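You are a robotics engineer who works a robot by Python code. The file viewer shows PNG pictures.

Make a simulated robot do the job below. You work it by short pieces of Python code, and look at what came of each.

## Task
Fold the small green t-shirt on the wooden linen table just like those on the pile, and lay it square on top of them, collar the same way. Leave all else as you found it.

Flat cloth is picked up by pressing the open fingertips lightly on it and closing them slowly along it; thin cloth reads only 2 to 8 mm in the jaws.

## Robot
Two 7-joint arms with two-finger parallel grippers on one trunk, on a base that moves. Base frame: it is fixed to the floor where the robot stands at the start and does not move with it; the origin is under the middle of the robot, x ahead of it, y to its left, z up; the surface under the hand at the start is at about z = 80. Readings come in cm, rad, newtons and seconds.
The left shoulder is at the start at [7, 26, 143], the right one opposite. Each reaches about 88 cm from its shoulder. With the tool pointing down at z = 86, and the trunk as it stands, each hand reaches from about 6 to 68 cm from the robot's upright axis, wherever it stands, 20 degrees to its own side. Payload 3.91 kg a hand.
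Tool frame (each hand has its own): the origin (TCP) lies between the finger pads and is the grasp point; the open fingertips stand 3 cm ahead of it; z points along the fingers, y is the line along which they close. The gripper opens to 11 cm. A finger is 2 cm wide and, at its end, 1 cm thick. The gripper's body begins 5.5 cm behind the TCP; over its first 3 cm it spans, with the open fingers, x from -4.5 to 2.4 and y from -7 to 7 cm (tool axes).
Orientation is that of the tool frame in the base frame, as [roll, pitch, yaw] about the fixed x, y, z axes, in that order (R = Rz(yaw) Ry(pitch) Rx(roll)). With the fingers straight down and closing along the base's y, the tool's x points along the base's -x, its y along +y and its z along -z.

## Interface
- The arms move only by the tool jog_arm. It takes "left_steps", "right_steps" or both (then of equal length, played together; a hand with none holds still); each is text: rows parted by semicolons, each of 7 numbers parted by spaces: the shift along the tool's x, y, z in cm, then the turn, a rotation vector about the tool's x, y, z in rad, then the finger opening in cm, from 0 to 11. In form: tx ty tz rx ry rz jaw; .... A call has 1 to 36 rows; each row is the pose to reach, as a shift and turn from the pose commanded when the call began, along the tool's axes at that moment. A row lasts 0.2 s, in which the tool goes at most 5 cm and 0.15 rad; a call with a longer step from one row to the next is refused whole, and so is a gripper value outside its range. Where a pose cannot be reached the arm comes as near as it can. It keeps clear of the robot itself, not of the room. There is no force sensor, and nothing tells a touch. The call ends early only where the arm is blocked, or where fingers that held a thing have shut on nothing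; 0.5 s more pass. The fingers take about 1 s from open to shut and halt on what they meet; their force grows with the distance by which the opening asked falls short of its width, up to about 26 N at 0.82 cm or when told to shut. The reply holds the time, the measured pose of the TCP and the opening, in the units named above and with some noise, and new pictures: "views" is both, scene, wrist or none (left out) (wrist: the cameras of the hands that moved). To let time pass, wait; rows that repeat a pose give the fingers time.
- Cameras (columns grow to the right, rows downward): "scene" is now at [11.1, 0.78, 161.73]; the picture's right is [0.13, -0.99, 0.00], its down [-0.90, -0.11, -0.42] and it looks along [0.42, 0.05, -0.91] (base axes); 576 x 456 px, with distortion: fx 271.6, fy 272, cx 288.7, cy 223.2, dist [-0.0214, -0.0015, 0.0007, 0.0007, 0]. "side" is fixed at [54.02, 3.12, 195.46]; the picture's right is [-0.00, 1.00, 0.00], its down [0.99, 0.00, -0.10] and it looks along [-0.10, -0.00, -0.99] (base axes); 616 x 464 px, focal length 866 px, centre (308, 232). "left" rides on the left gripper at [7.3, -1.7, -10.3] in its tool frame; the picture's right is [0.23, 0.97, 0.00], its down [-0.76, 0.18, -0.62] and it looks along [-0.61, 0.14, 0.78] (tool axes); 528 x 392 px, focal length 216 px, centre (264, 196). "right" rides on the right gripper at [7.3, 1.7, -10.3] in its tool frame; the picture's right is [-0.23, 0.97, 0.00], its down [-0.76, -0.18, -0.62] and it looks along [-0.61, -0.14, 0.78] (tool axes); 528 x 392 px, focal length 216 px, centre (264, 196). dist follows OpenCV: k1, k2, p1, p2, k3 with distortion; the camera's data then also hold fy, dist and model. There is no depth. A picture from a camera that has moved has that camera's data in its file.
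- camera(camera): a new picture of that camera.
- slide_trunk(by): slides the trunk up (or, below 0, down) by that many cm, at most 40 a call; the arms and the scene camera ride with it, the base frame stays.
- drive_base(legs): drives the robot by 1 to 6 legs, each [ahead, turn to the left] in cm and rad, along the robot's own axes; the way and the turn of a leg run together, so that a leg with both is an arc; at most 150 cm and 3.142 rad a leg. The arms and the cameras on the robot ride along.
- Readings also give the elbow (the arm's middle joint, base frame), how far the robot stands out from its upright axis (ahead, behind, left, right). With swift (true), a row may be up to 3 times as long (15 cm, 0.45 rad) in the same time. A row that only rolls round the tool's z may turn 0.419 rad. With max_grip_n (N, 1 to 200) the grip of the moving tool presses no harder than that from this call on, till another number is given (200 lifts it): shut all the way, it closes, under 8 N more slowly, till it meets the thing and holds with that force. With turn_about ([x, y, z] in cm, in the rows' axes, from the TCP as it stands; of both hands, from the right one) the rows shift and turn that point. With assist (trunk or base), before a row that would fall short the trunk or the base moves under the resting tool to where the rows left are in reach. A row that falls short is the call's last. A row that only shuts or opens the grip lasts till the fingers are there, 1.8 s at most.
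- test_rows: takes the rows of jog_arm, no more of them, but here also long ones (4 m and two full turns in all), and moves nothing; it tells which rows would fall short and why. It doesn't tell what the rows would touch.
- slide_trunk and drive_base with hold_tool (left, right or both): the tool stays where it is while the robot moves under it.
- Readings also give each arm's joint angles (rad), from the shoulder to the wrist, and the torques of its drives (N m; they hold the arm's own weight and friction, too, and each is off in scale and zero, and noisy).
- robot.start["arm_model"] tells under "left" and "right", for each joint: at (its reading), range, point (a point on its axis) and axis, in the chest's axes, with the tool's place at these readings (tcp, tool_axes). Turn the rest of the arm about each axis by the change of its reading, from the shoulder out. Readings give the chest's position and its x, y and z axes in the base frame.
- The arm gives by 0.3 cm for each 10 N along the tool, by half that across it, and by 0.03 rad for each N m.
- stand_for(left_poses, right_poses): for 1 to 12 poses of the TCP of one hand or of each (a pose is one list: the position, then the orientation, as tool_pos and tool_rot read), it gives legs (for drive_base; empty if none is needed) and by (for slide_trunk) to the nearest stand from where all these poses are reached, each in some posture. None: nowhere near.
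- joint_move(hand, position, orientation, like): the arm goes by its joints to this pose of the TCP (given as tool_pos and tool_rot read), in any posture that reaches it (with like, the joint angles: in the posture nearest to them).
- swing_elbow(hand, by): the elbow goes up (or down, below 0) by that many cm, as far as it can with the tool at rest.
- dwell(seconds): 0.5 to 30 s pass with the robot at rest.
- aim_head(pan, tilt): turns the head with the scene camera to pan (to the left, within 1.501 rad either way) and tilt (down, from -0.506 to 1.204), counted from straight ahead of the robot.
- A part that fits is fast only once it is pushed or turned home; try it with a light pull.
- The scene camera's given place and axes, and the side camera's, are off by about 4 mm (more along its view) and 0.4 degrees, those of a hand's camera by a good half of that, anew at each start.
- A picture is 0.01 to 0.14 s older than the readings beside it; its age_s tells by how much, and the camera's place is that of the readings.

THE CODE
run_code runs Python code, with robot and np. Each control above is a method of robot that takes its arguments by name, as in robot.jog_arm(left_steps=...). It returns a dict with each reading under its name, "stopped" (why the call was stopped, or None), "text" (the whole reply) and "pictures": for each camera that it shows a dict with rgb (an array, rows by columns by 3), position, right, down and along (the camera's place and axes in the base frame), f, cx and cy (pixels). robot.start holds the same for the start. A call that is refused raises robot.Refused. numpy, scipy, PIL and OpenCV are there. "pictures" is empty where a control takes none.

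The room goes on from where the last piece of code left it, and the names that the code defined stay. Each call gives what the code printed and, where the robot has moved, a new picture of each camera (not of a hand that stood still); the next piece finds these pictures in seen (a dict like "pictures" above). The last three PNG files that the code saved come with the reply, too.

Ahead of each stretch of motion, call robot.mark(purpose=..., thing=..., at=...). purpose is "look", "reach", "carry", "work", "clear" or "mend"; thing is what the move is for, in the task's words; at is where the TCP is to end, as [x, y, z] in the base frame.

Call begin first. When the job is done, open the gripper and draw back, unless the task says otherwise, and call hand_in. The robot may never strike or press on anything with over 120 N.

Request:
begin()

```text
The code runs in /workdir/runs/start0.
time_s: 0.0
left_tool_pos: [56.35, 28.82, 97.01]
left_tool_rot: [3.14, 0.0, 3.14]
left_finger_gap: 11.0
left_joint angles: [0.489, -0.058, 0.337, 1.367, -0.709, -1.892, 0.405]
left_joint torques: [13.0, 0.89, 0.59, 8.11, 0.16, -0.05, 0.29]
left_elbow: [27.4, 24.9, 111.0]
right_tool_pos: [44.28, -11.39, 96.56]
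right_tool_rot: [-3.142, 0.0, 3.142]
right_finger_gap: 11.0
right_joint angles: [0.178, -0.072, -0.365, 1.775, -0.007, -1.969, 0.377]
right_joint torques: [13.07, -3.99, -0.7, 6.04, -0.11, -0.1, -0.13]
right_elbow: [16.5, -22.2, 106.5]
trunk travel left (down, up): [-94.0, 0.0]
robot x, y, heading: [-0.02, 0.01, 0.0]
stands out: [61.0, 28.0, 37.0, 32.0]
chest position: [0.02, 0.0, 142.99]
chest axes: [[1.0, 0.0, -0.0001], [0.0, 1.0, -0.0001], [0.0001, 0.0001, 1.0]]
head pan, tilt: [0.126, 1.134]
at 0 s; pictures: scene, right, left, side
```

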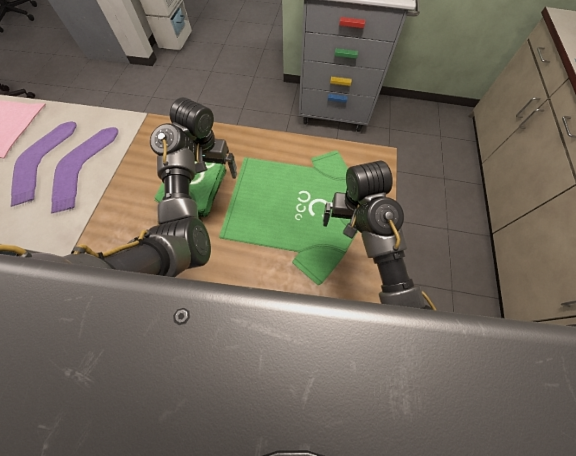

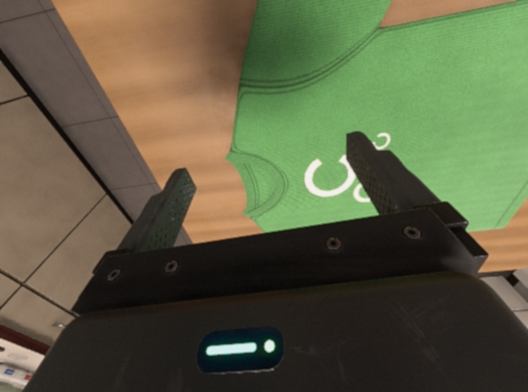

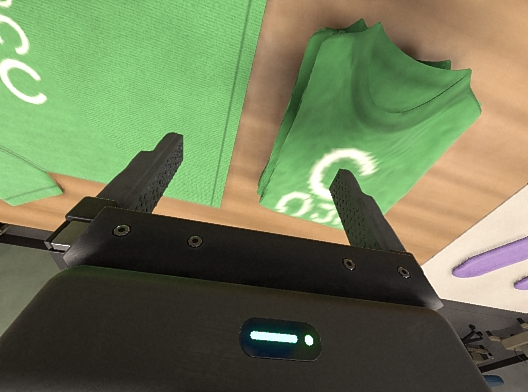

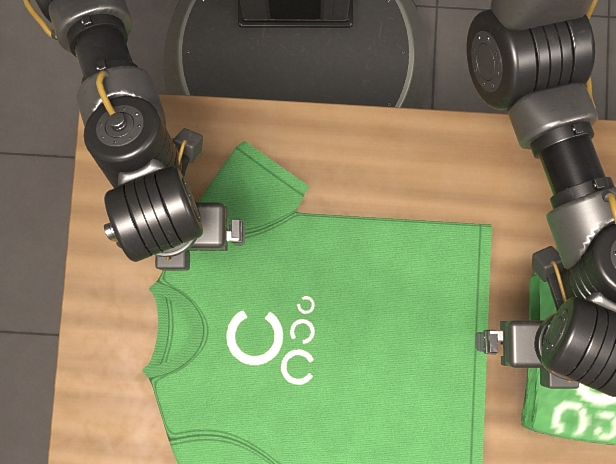

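```python
import cv2, os, json
from PIL import Image
S=robot.start
print(S.keys())
for k,v in S['pictures'].items():
    print(k,{a:(b if a!='rgb' else b.shape) for a,b in v.items()})
def save(name,rgb,scale=2,crop=None):
    if crop is not None:
        x0,y0,x1,y1=crop; rgb=rgb[y0:y1,x0:x1]
    im=cv2.resize(rgb,None,fx=scale,fy=scale,interpolation=cv2.INTER_CUBIC)
    Image.fromarray(im).save(name)
save('scene0.png',S['pictures']['scene']['rgb'],4,(100,90,420,320))
save('left0.png',S['pictures']['left']['rgb'],4,(230,0,528,260))
save('side0.png',S['pictures']['side']['rgb'],2)
print(S['arm_model'])
```

```text
dict_keys(['stopped', 'text', 'time_s', 'left_tool_pos', 'left_tool_rot', 'left_finger_gap', 'left_joint angles', 'left_joint torques', 'left_elbow', 'right_tool_pos', 'right_tool_rot', 'right_finger_gap', 'right_joint angles', 'right_joint torques', 'right_elbow', 'trunk travel left (down, up)', 'robot x, y, heading', 'stands out', 'chest position', 'chest axes', 'head pan, tilt', 'pictures', 'arm_model'])
scene {'position': array([ 11.1 ,   0.78, 161.73]), 'right': array([ 0.1258, -0.9921,  0.    ]), 'down': array([-0.8989, -0.114 , -0.4232]), 'along': array([ 0.4198,  0.0532, -0.9061]), 'f': 271.6, 'cx': 288.7, 'cy': 223.2, 'fy': 272.0, 'dist': array([-0.0214, -0.0015,  0.0007,  0.0007,  0.    ]), 'model': 'radial', 'age_s': 0.041, 'rgb': (456, 576, 3)}
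right {'position': array([ 37.06,  -9.71, 106.81]), 'right': array([0.2275, 0.9738, 0.0022]), 'down': array([ 0.7607, -0.1791,  0.624 ]), 'along': array([ 0.608 , -0.1403, -0.7815]), 'f': 215.6, 'cx': 264.0, 'cy': 196.0, 'age_s': 0.017, 'rgb': (392, 528, 3)}
left {'position': array([ 49.13,  27.08, 107.29]), 'right': array([-0.2244,  0.9745,  0.0031]), 'down': array([0.7618, 0.1734, 0.6241]), 'along': array([ 0.6077,  0.1424, -0.7813]), 'f': 215.6, 'cx': 264.0, 'cy': 196.0, 'age_s': 0.038, 'rgb': (392, 528, 3)}
side {'position': array([ 54.02,   3.12, 195.46]), 'right': array([-0.0022,  1.    ,  0.    ]), 'down': array([ 0.9948,  0.0022, -0.1016]), 'along': array([-1.016e-01, -2.000e-04, -9.948e-01]), 'f': 865.8, 'cx': 308.0, 'cy': 232.0, 'age_s': 0.036, 'rgb': (464, 616, 3)}
{'left': {'at': [0.48904, -0.05777, 0.33702, 1.36729, -0.70808, -1.89159, 0.40439], 'range': [[-1.15192, 2.96706], [-0.40143, 2.56563], [-2.56563, 2.56563], [0.03491, 2.51327], [-1.46608, 1.46608], [-2.00713, 2.00713], [-3.00197, 3.00197]], 'point': [[6.98, 18.77, 0.01], [6.98, 26.01, 0.01], [12.3, 25.35, -9.99], [27.34, 24.85, -32.01], [49.58, 31.7, -29.4], [56.33, 28.79, -26.96], [56.33, 28.8, -32.46]], 'axis': [[0.0, -1.0, -0.0001], [0.8827, 0.0, 0.4699], [-0.4691, 0.0577, 0.8813], [0.2664, -0.9422, 0.2034], [-0.2892, 0.1232, 0.9493], [-0.3956, -0.9184, -0.0013], [0.0004, -0.0016, 1.0]], 'slides': [False, False, False, False, False, False, False], 'tcp': [56.33, 28.82, -45.96], 'tool_axes': [[-1.0, 0.0023, 0.0004], [0.0023, 1.0, 0.0016], [-0.0004, 0.0016, -1.0]]}, 'right': {'at': [0.17855, -0.07191, -0.3639, 1.7757, -0.00716, -1.96786, 0.37699], 'range': [[-1.15192, 2.96706], [-0.40143, 2.56563], [-2.56563, 2.56563], [0.03491, 2.51327], [-1.46608, 1.46608], [-2.00713, 2.00713], [-3.00197, 3.00197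]], 'point': [[6.98, -18.79, 0.01], [6.98, -26.02, 0.01], [8.99, -25.21, -11.14], [16.53, -22.2, -36.54], [37.6, -14.03, -30.42], [44.24, -11.4, -27.42], [44.24, -11.4, -32.92]], 'axis': [[0.0, -1.0, -0.0001], [-0.9841, 0.0, -0.1778], [0.1773, 0.0719, -0.9815], [0.3622, -0.9321, -0.0028], [0.3598, 0.1426, -0.9221], [0.3684, -0.9297, -0.0001], [0.0002, 0.0002, -1.0]], 'slides': [False, False, False, False, False, False, False], 'tcp': [44.25, -11.39, -46.42], 'tool_axes': [[-1.0, -0.0002, -0.0002], [-0.0002, 1.0, 0.0002], [0.0002, 0.0002, -1.0]]}}
at 0 s; pictures: scene0.png, left0.png, side0.png
```

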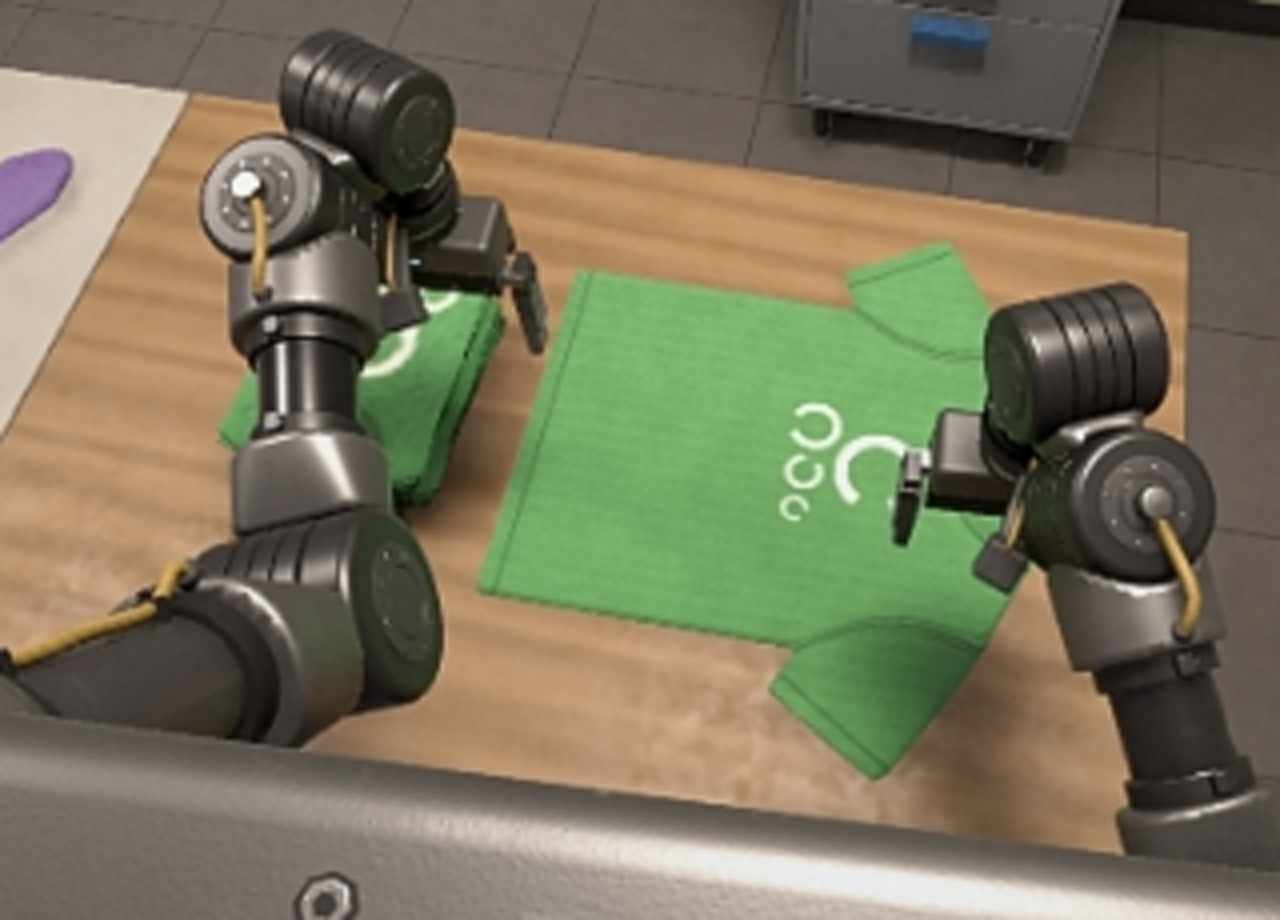

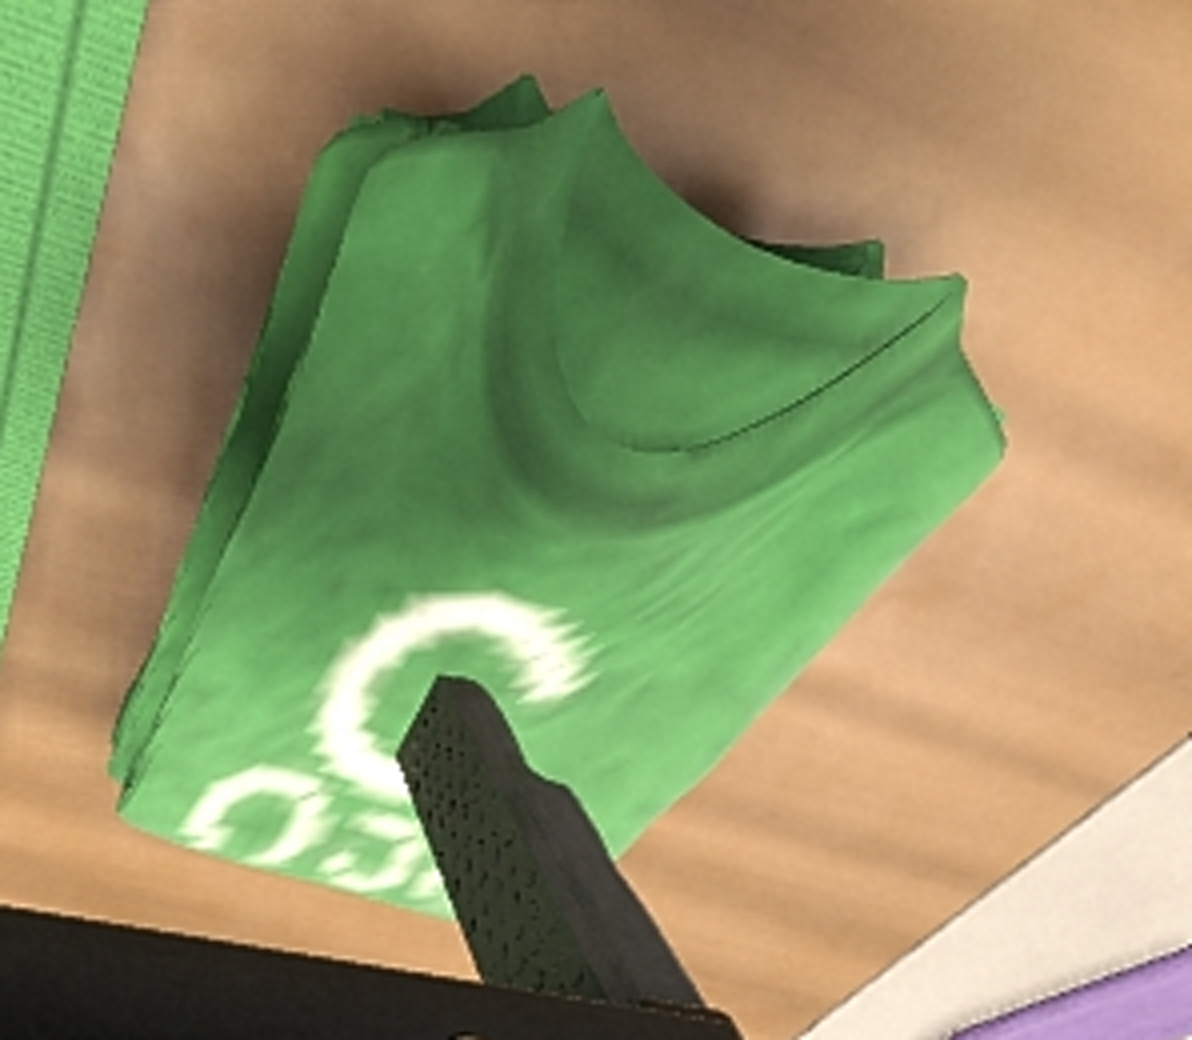

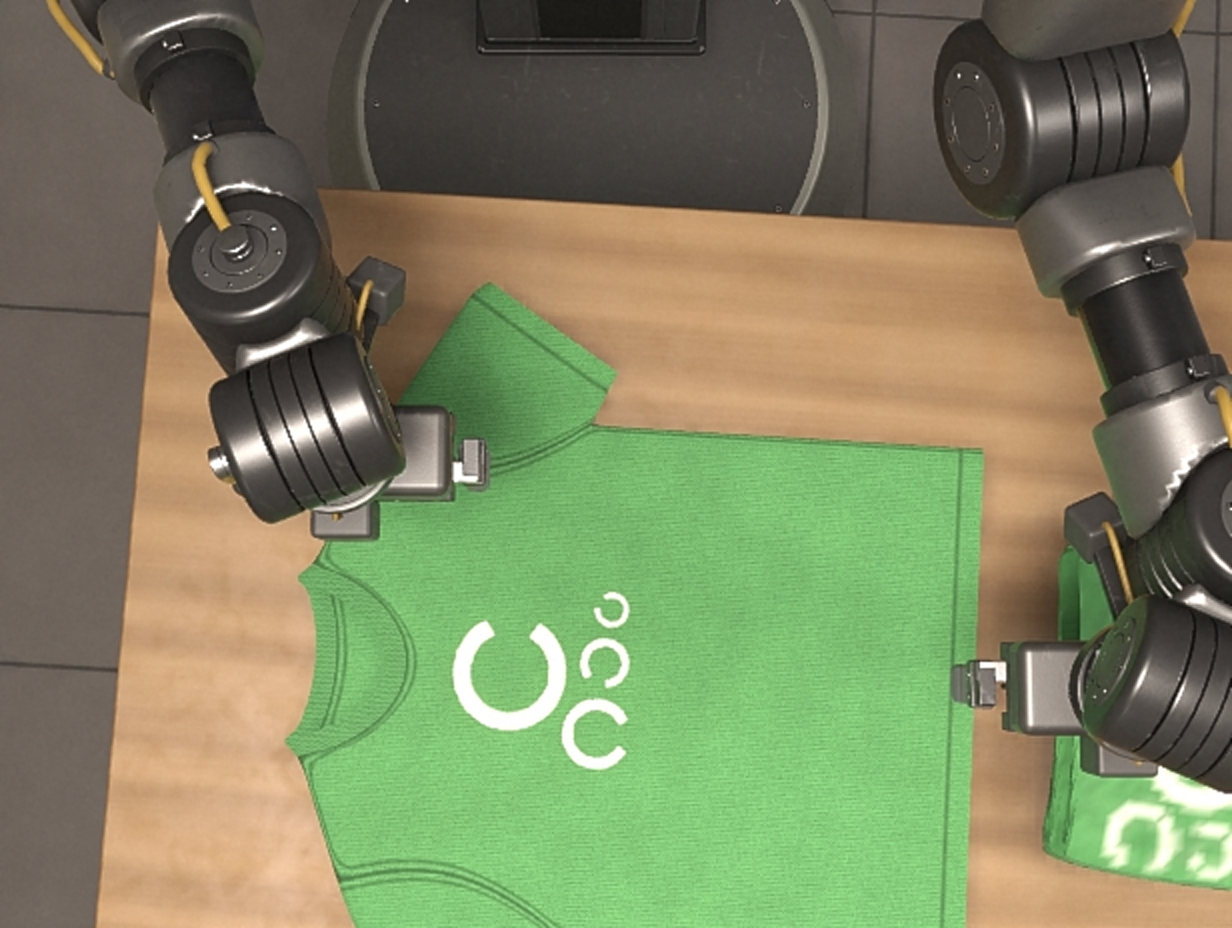

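```python
from scipy.spatial.transform import Rotation as Rot
def ray(c,u,v):
    fy=c.get('fy',c['f'])
    if 'dist' in c:
        K=np.array([[c['f'],0,c['cx']],[0,fy,c['cy']],[0,0,1]])
        x,y=cv2.undistortPoints(np.array([[[u,v]]],float),K,np.array(c['dist']))[0,0]
    else:
        x,y=(u-c['cx'])/c['f'],(v-c['cy'])/fy
    d=x*np.array(c['right'])+y*np.array(c['down'])+np.array(c['along'])
    return np.array(c['position']),d/np.linalg.norm(d)
def onz(c,u,v,z):
    p,d=ray(c,u,v); return p+d*(z-p[2])/d[2]
def proj(c,P):
    P=np.asarray(P,float); D=P-np.array(c['position'])
    x=D@np.array(c['right']); y=D@np.array(c['down']); w=D@np.array(c['along'])
    x=x/w;y=y/w
    if 'dist' in c:
        k1,k2,p1,p2,k3=c['dist']; r2=x*x+y*y; s=1+k1*r2+k2*r2**2+k3*r2**3
        x,y=x*s+2*p1*x*y+p2*(r2+2*x*x), y*s+p1*(r2+2*y*y)+2*p2*x*y
    u=c['f']*x+c['cx']; v=c.get('fy',c['f'])*y+c['cy']
    u=np.where(w>0,u,-1e4)
    return np.stack([u,v],-1)
def tri(obs):
    A=np.zeros((3,3));b=np.zeros(3);R=[]
    for c,u,v in obs:
        p,d=ray(c,u,v);M=np.eye(3)-np.outer(d,d);A+=M;b+=M@p;R.append((p,M))
    X=np.linalg.solve(A,b); return X,[round(float(np.linalg.norm(M@(X-p))),2) for p,M in R]
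def top(c,z,xr=(15,95),yr=(-30,65),s=12,grid=5,name=None):
    # top-down view: picture's down = +x, right = +y (as the side camera)
    xs=np.arange(xr[0],xr[1],1/s); ys=np.arange(yr[0],yr[1],1/s)
    X,Y=np.meshgrid(xs,ys,indexing='ij'); P=np.stack([X,Y,np.full_like(X,z)],-1)
    uv=proj(c,P).astype(np.float32)
    im=cv2.remap(c['rgb'],uv[...,0],uv[...,1],cv2.INTER_CUBIC)
    if grid:
        ov=im.copy()
        for x in range(int(np.ceil(xr[0]/grid))*grid,int(xr[1]),grid):
            r=int(round((x-xr[0])*s)); cv2.line(ov,(0,r),(im.shape[1],r),(255,255,255),1)
        for y in range(int(np.ceil(yr[0]/grid))*grid,int(yr[1]),grid):
            q=int(round((y-yr[0])*s)); cv2.line(ov,(q,0),(q,im.shape[0]),(255,255,255),1)
        im=cv2.addWeighted(ov,0.3,im,0.7,0)
        for x in range(int(np.ceil(xr[0]/grid))*grid,int(xr[1]),grid):
            cv2.putText(im,str(x),(2,int((x-xr[0])*s)-2),0,0.45,(255,255,0),1)
        for y in range(int(np.ceil(yr[0]/grid))*grid,int(yr[1]),grid):
            cv2.putText(im,str(y),(int((y-yr[0])*s)+2,12),0,0.45,(255,255,0),1)
    if name: Image.fromarray(im).save(name)
    return im
P0=S['pictures']; sc,sd,lf,rt=P0['scene'],P0['side'],P0['left'],P0['right']
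print('hem near',tri([(sc,100+479/4,90+592/4),(sd,983/2,449/2)]))
print('sleeve tip',tri([(sc,100+879/4,90+780/4),(sd,489/2,283/2)]))
print('sleeve low',tri([(sc,100+770/4,90+689/4),(sd,616/2,373/2)]))
print('armpit',tri([(sc,100+797/4,90+647/4),(sd,595/2,425/2),(rt,380,27)]))
print('collar near',tri([(sd,298/2,577/2),(rt,226,156)]))
print('collar far',tri([(sd,286/2,742/2),(rt,246,217)]))
print('hem far',tri([(sc,100+577/4,90+269/4),(lf,221,207)]))
top(sc,80,name='t_scene.png');top(sd,80,name='t_side.png');top(lf,80,name='t_left.png')
```

```text
hem near (array([41.14236091, 27.61510629, 79.25583606]), [0.26, 0.26])
sleeve tip (array([29.87492882, -5.90339058, 79.85243456]), [0.36, 0.36])
sleeve low (array([35.98581974,  2.90869096, 79.43797937]), [0.17, 0.17])
armpit (array([39.68130931,  1.3605891 , 79.88500784]), [0.37, 0.33, 0.22])
collar near (array([ 49.83701425, -18.06373513,  79.93246793]), [0.01, 0.01])
collar far (array([ 60.65048262, -18.31109173,  81.16290624]), [0.09, 0.09])
hem far (array([73.75968901, 25.50728716, 80.41671587]), [0.11, 0.11])
at 0 s; pictures: t_scene.png, t_side.png, t_left.png
```

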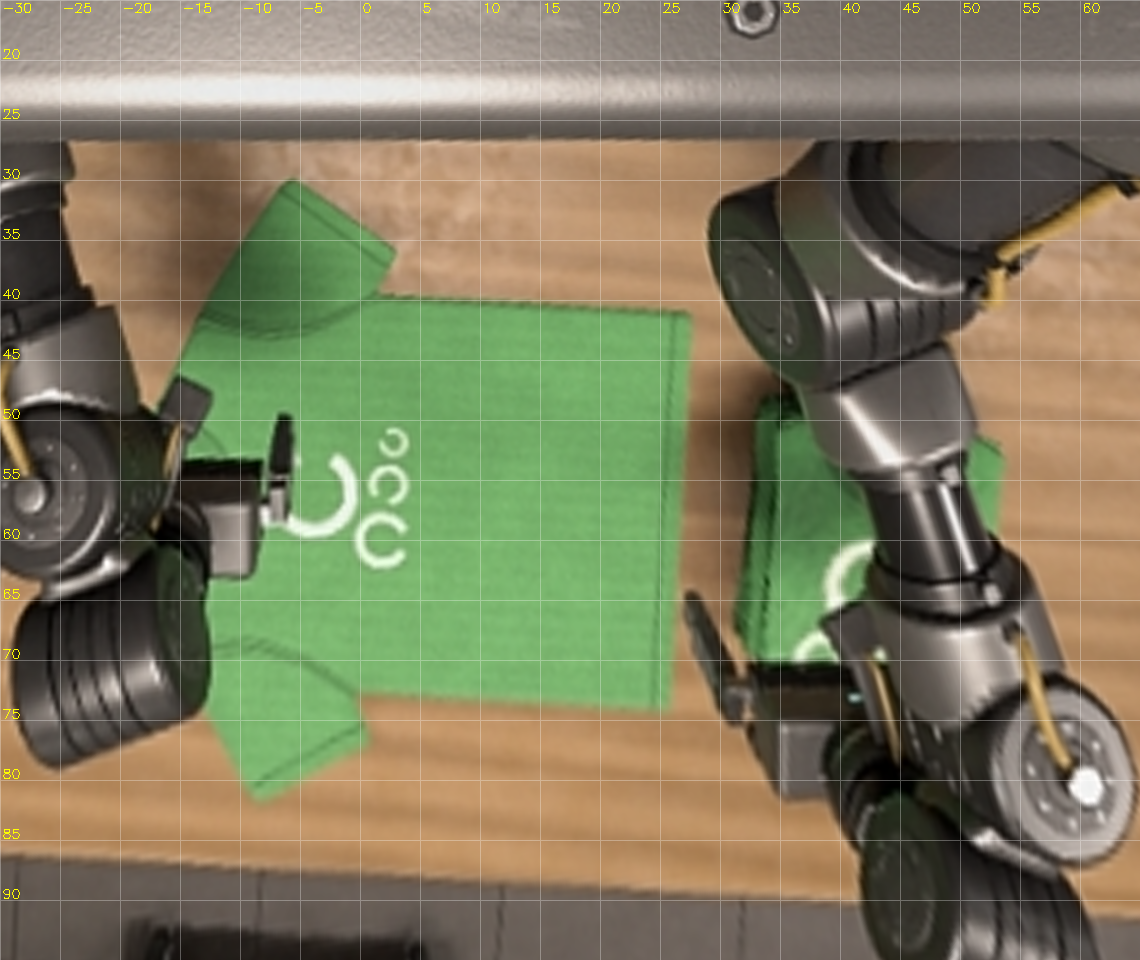

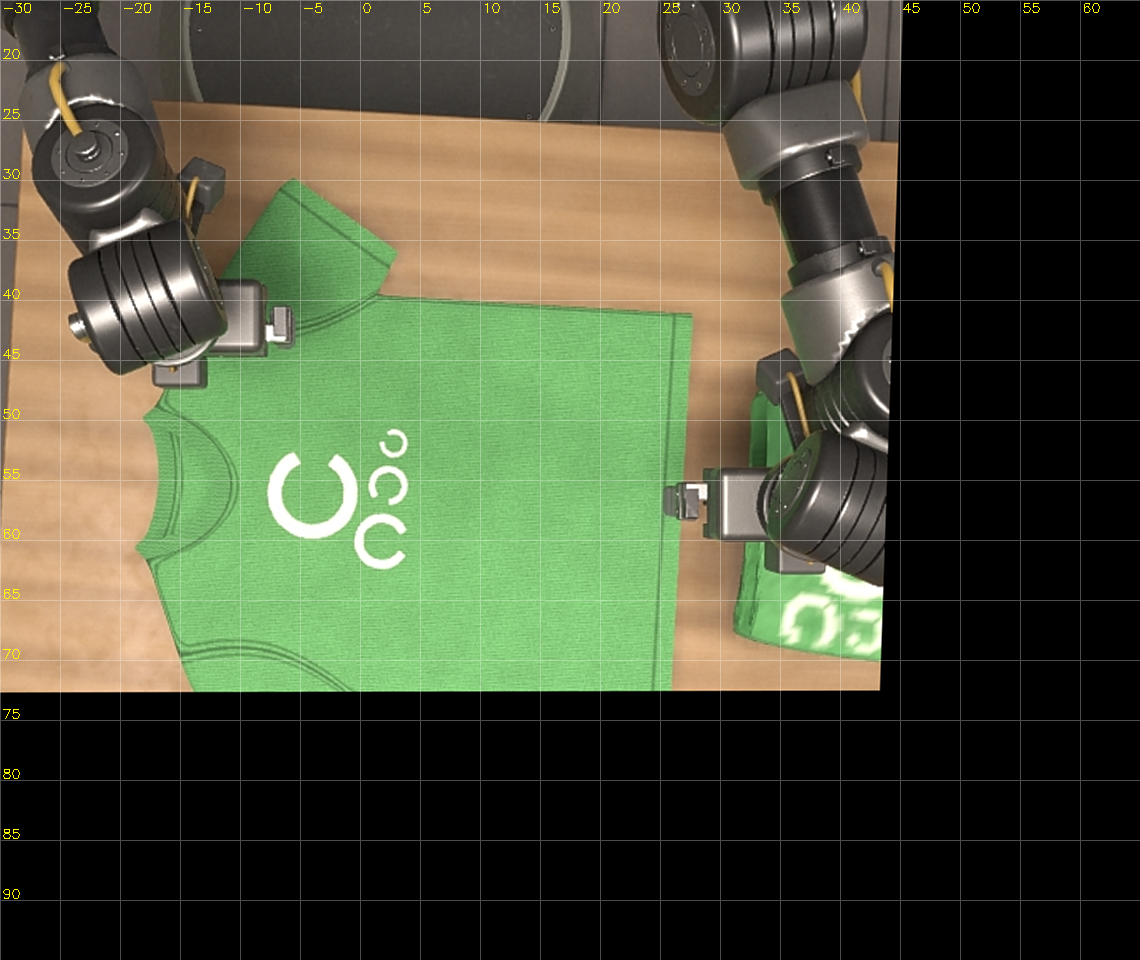

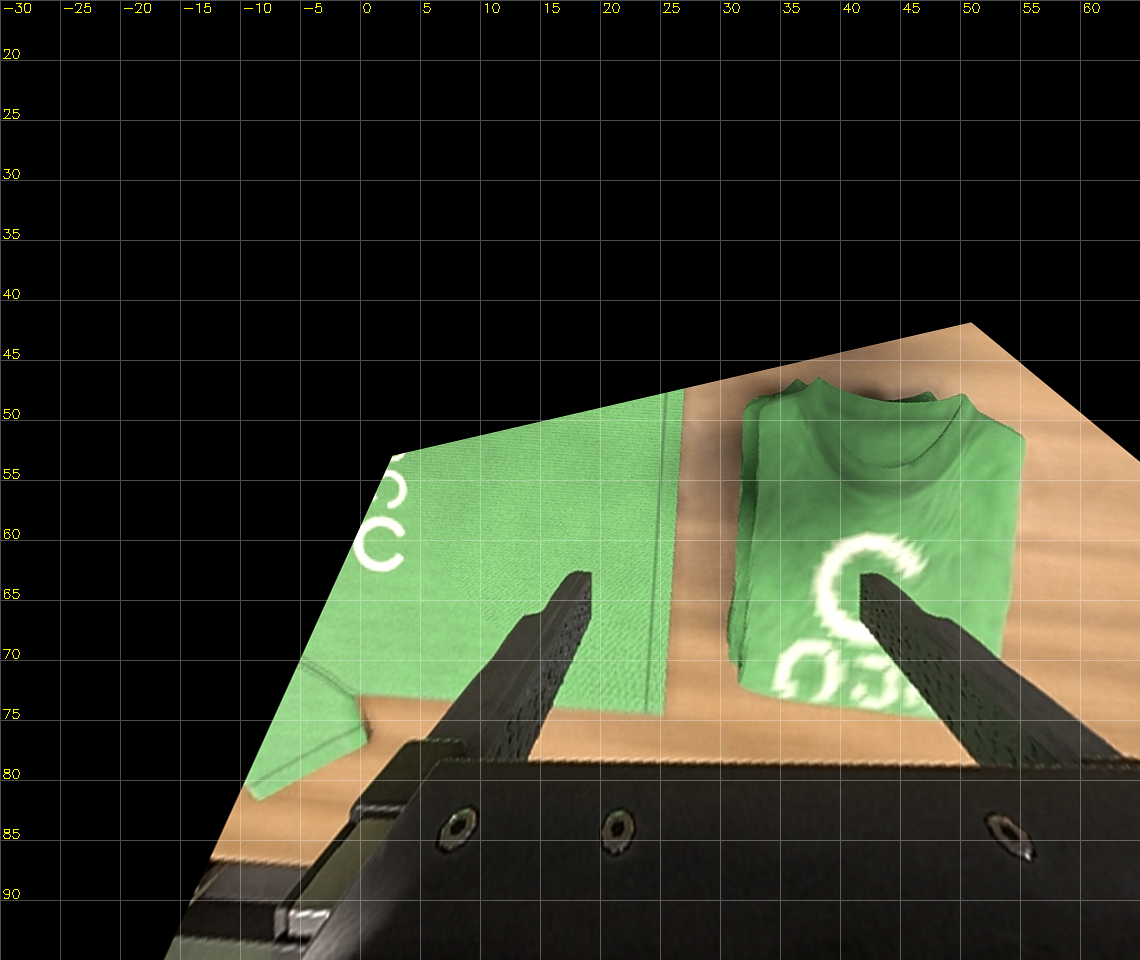

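```python
print('pile +y shoulder',tri([(sc,100+219/4,90+437/4),(lf,230+1005/4,450/4)]))
print('pile far corner',tri([(sd,1060/2,857/2),(lf,230+118/4,812/4)]))
print('ring centre',tri([(sd,1140/2,835/2),(lf,230+258/4,820/4)]))
pics=[robot.camera(camera='side')['pictures']['side']['rgb'].astype(float) for i in range(4)]
save('side_p.png',np.mean(pics,0).astype(np.uint8),6,(500,240,616,464))
pics=[robot.camera(camera='scene')['pictures']['scene']['rgb'].astype(float) for i in range(4)]
save('scene_p.png',np.mean(pics,0).astype(np.uint8),10,(145,145,245,235))
pics=[robot.camera(camera='left')['pictures']['left']['rgb'].astype(float) for i in range(4)]
a=np.mean(pics,0); a=(255*(a/255)**0.6).astype(np.uint8)
save('left_p.png',a,6,(245,5,420,215))
```

```text
pile +y shoulder (array([50.90720682, 51.35277446, 83.36947546]), [0.43, 0.43])
pile far corner (array([67.36203813, 30.7867863 , 85.53198666]), [0.06, 0.06])
ring centre (array([65.93161677, 35.30829492, 86.45939196]), [0.28, 0.28])
at 0 s; pictures: side_p.png, scene_p.png, left_p.png
```

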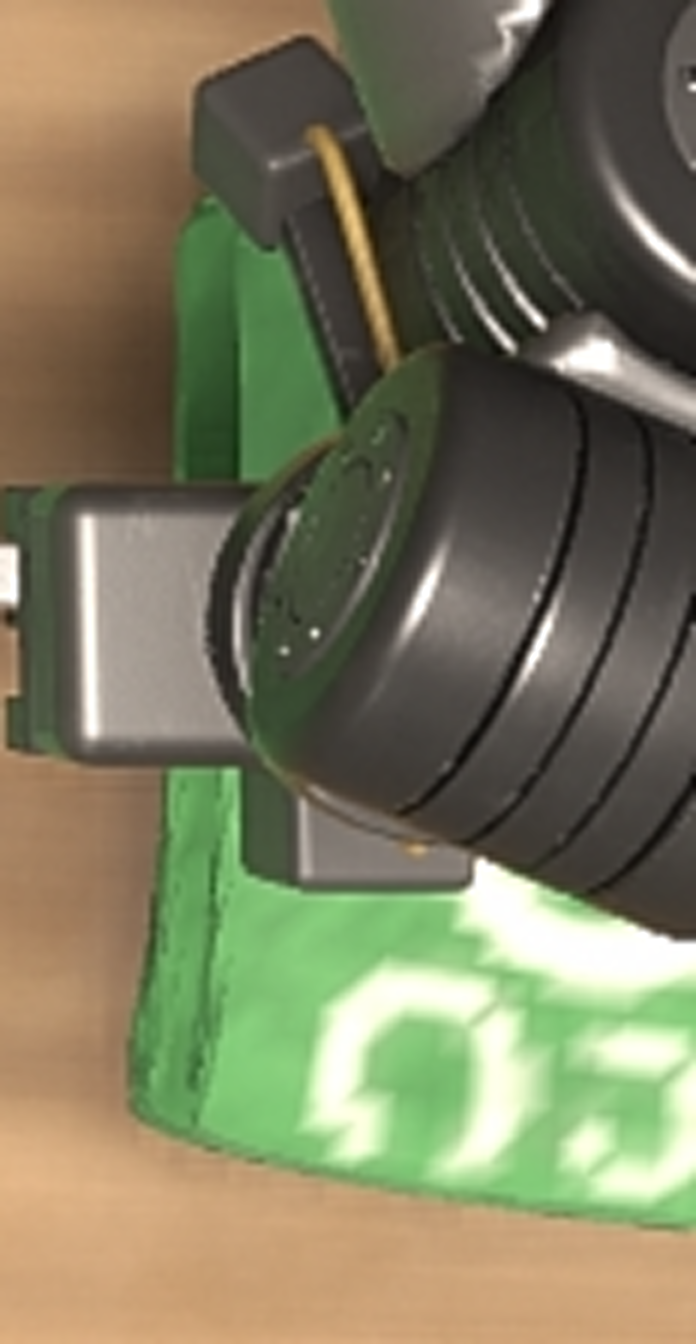

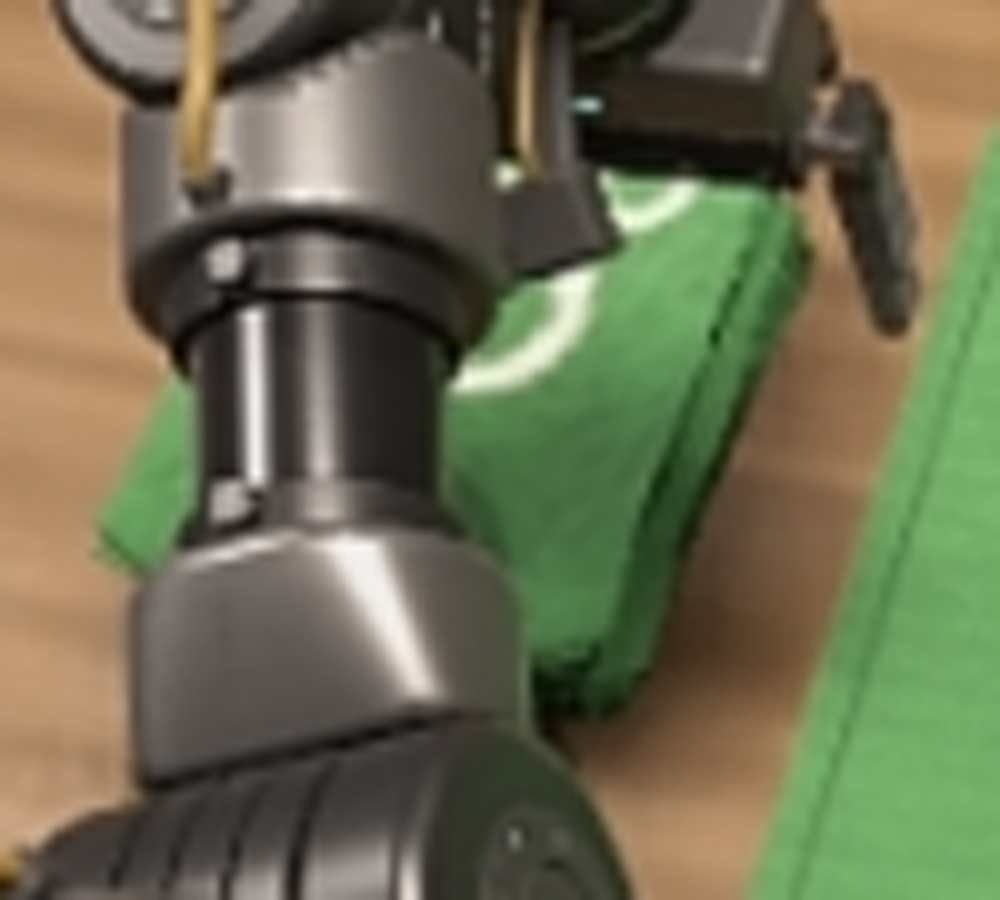

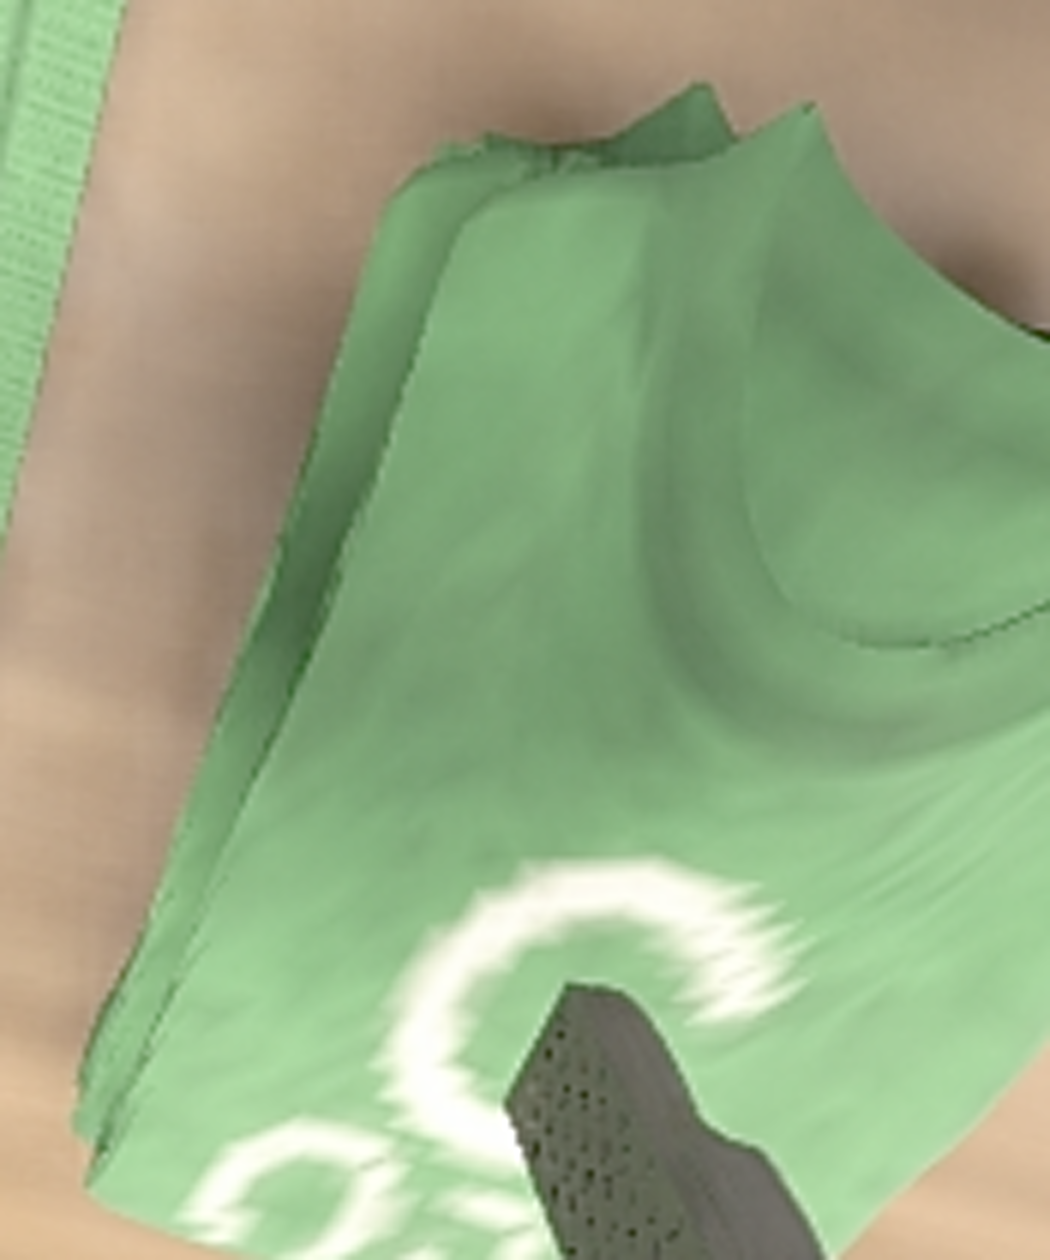

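```python
ims=[]
for z in (83.5,85):
    ims.append(np.hstack([top(lf,z,xr=(42,76),yr=(26,56),s=16),top(sd,z,xr=(42,76),yr=(26,56),s=16),top(sc,z,xr=(42,76),yr=(26,56),s=16)]))
Image.fromarray(np.vstack(ims)).save('pile.png')
save('rt0.png',rt['rgb'],4,(180,0,528,260))
save('sd_collar.png',sd['rgb'],5,(130,250,340,464))
```

```text
at 0 s; pictures: pile.png, rt0.png, sd_collar.png
```

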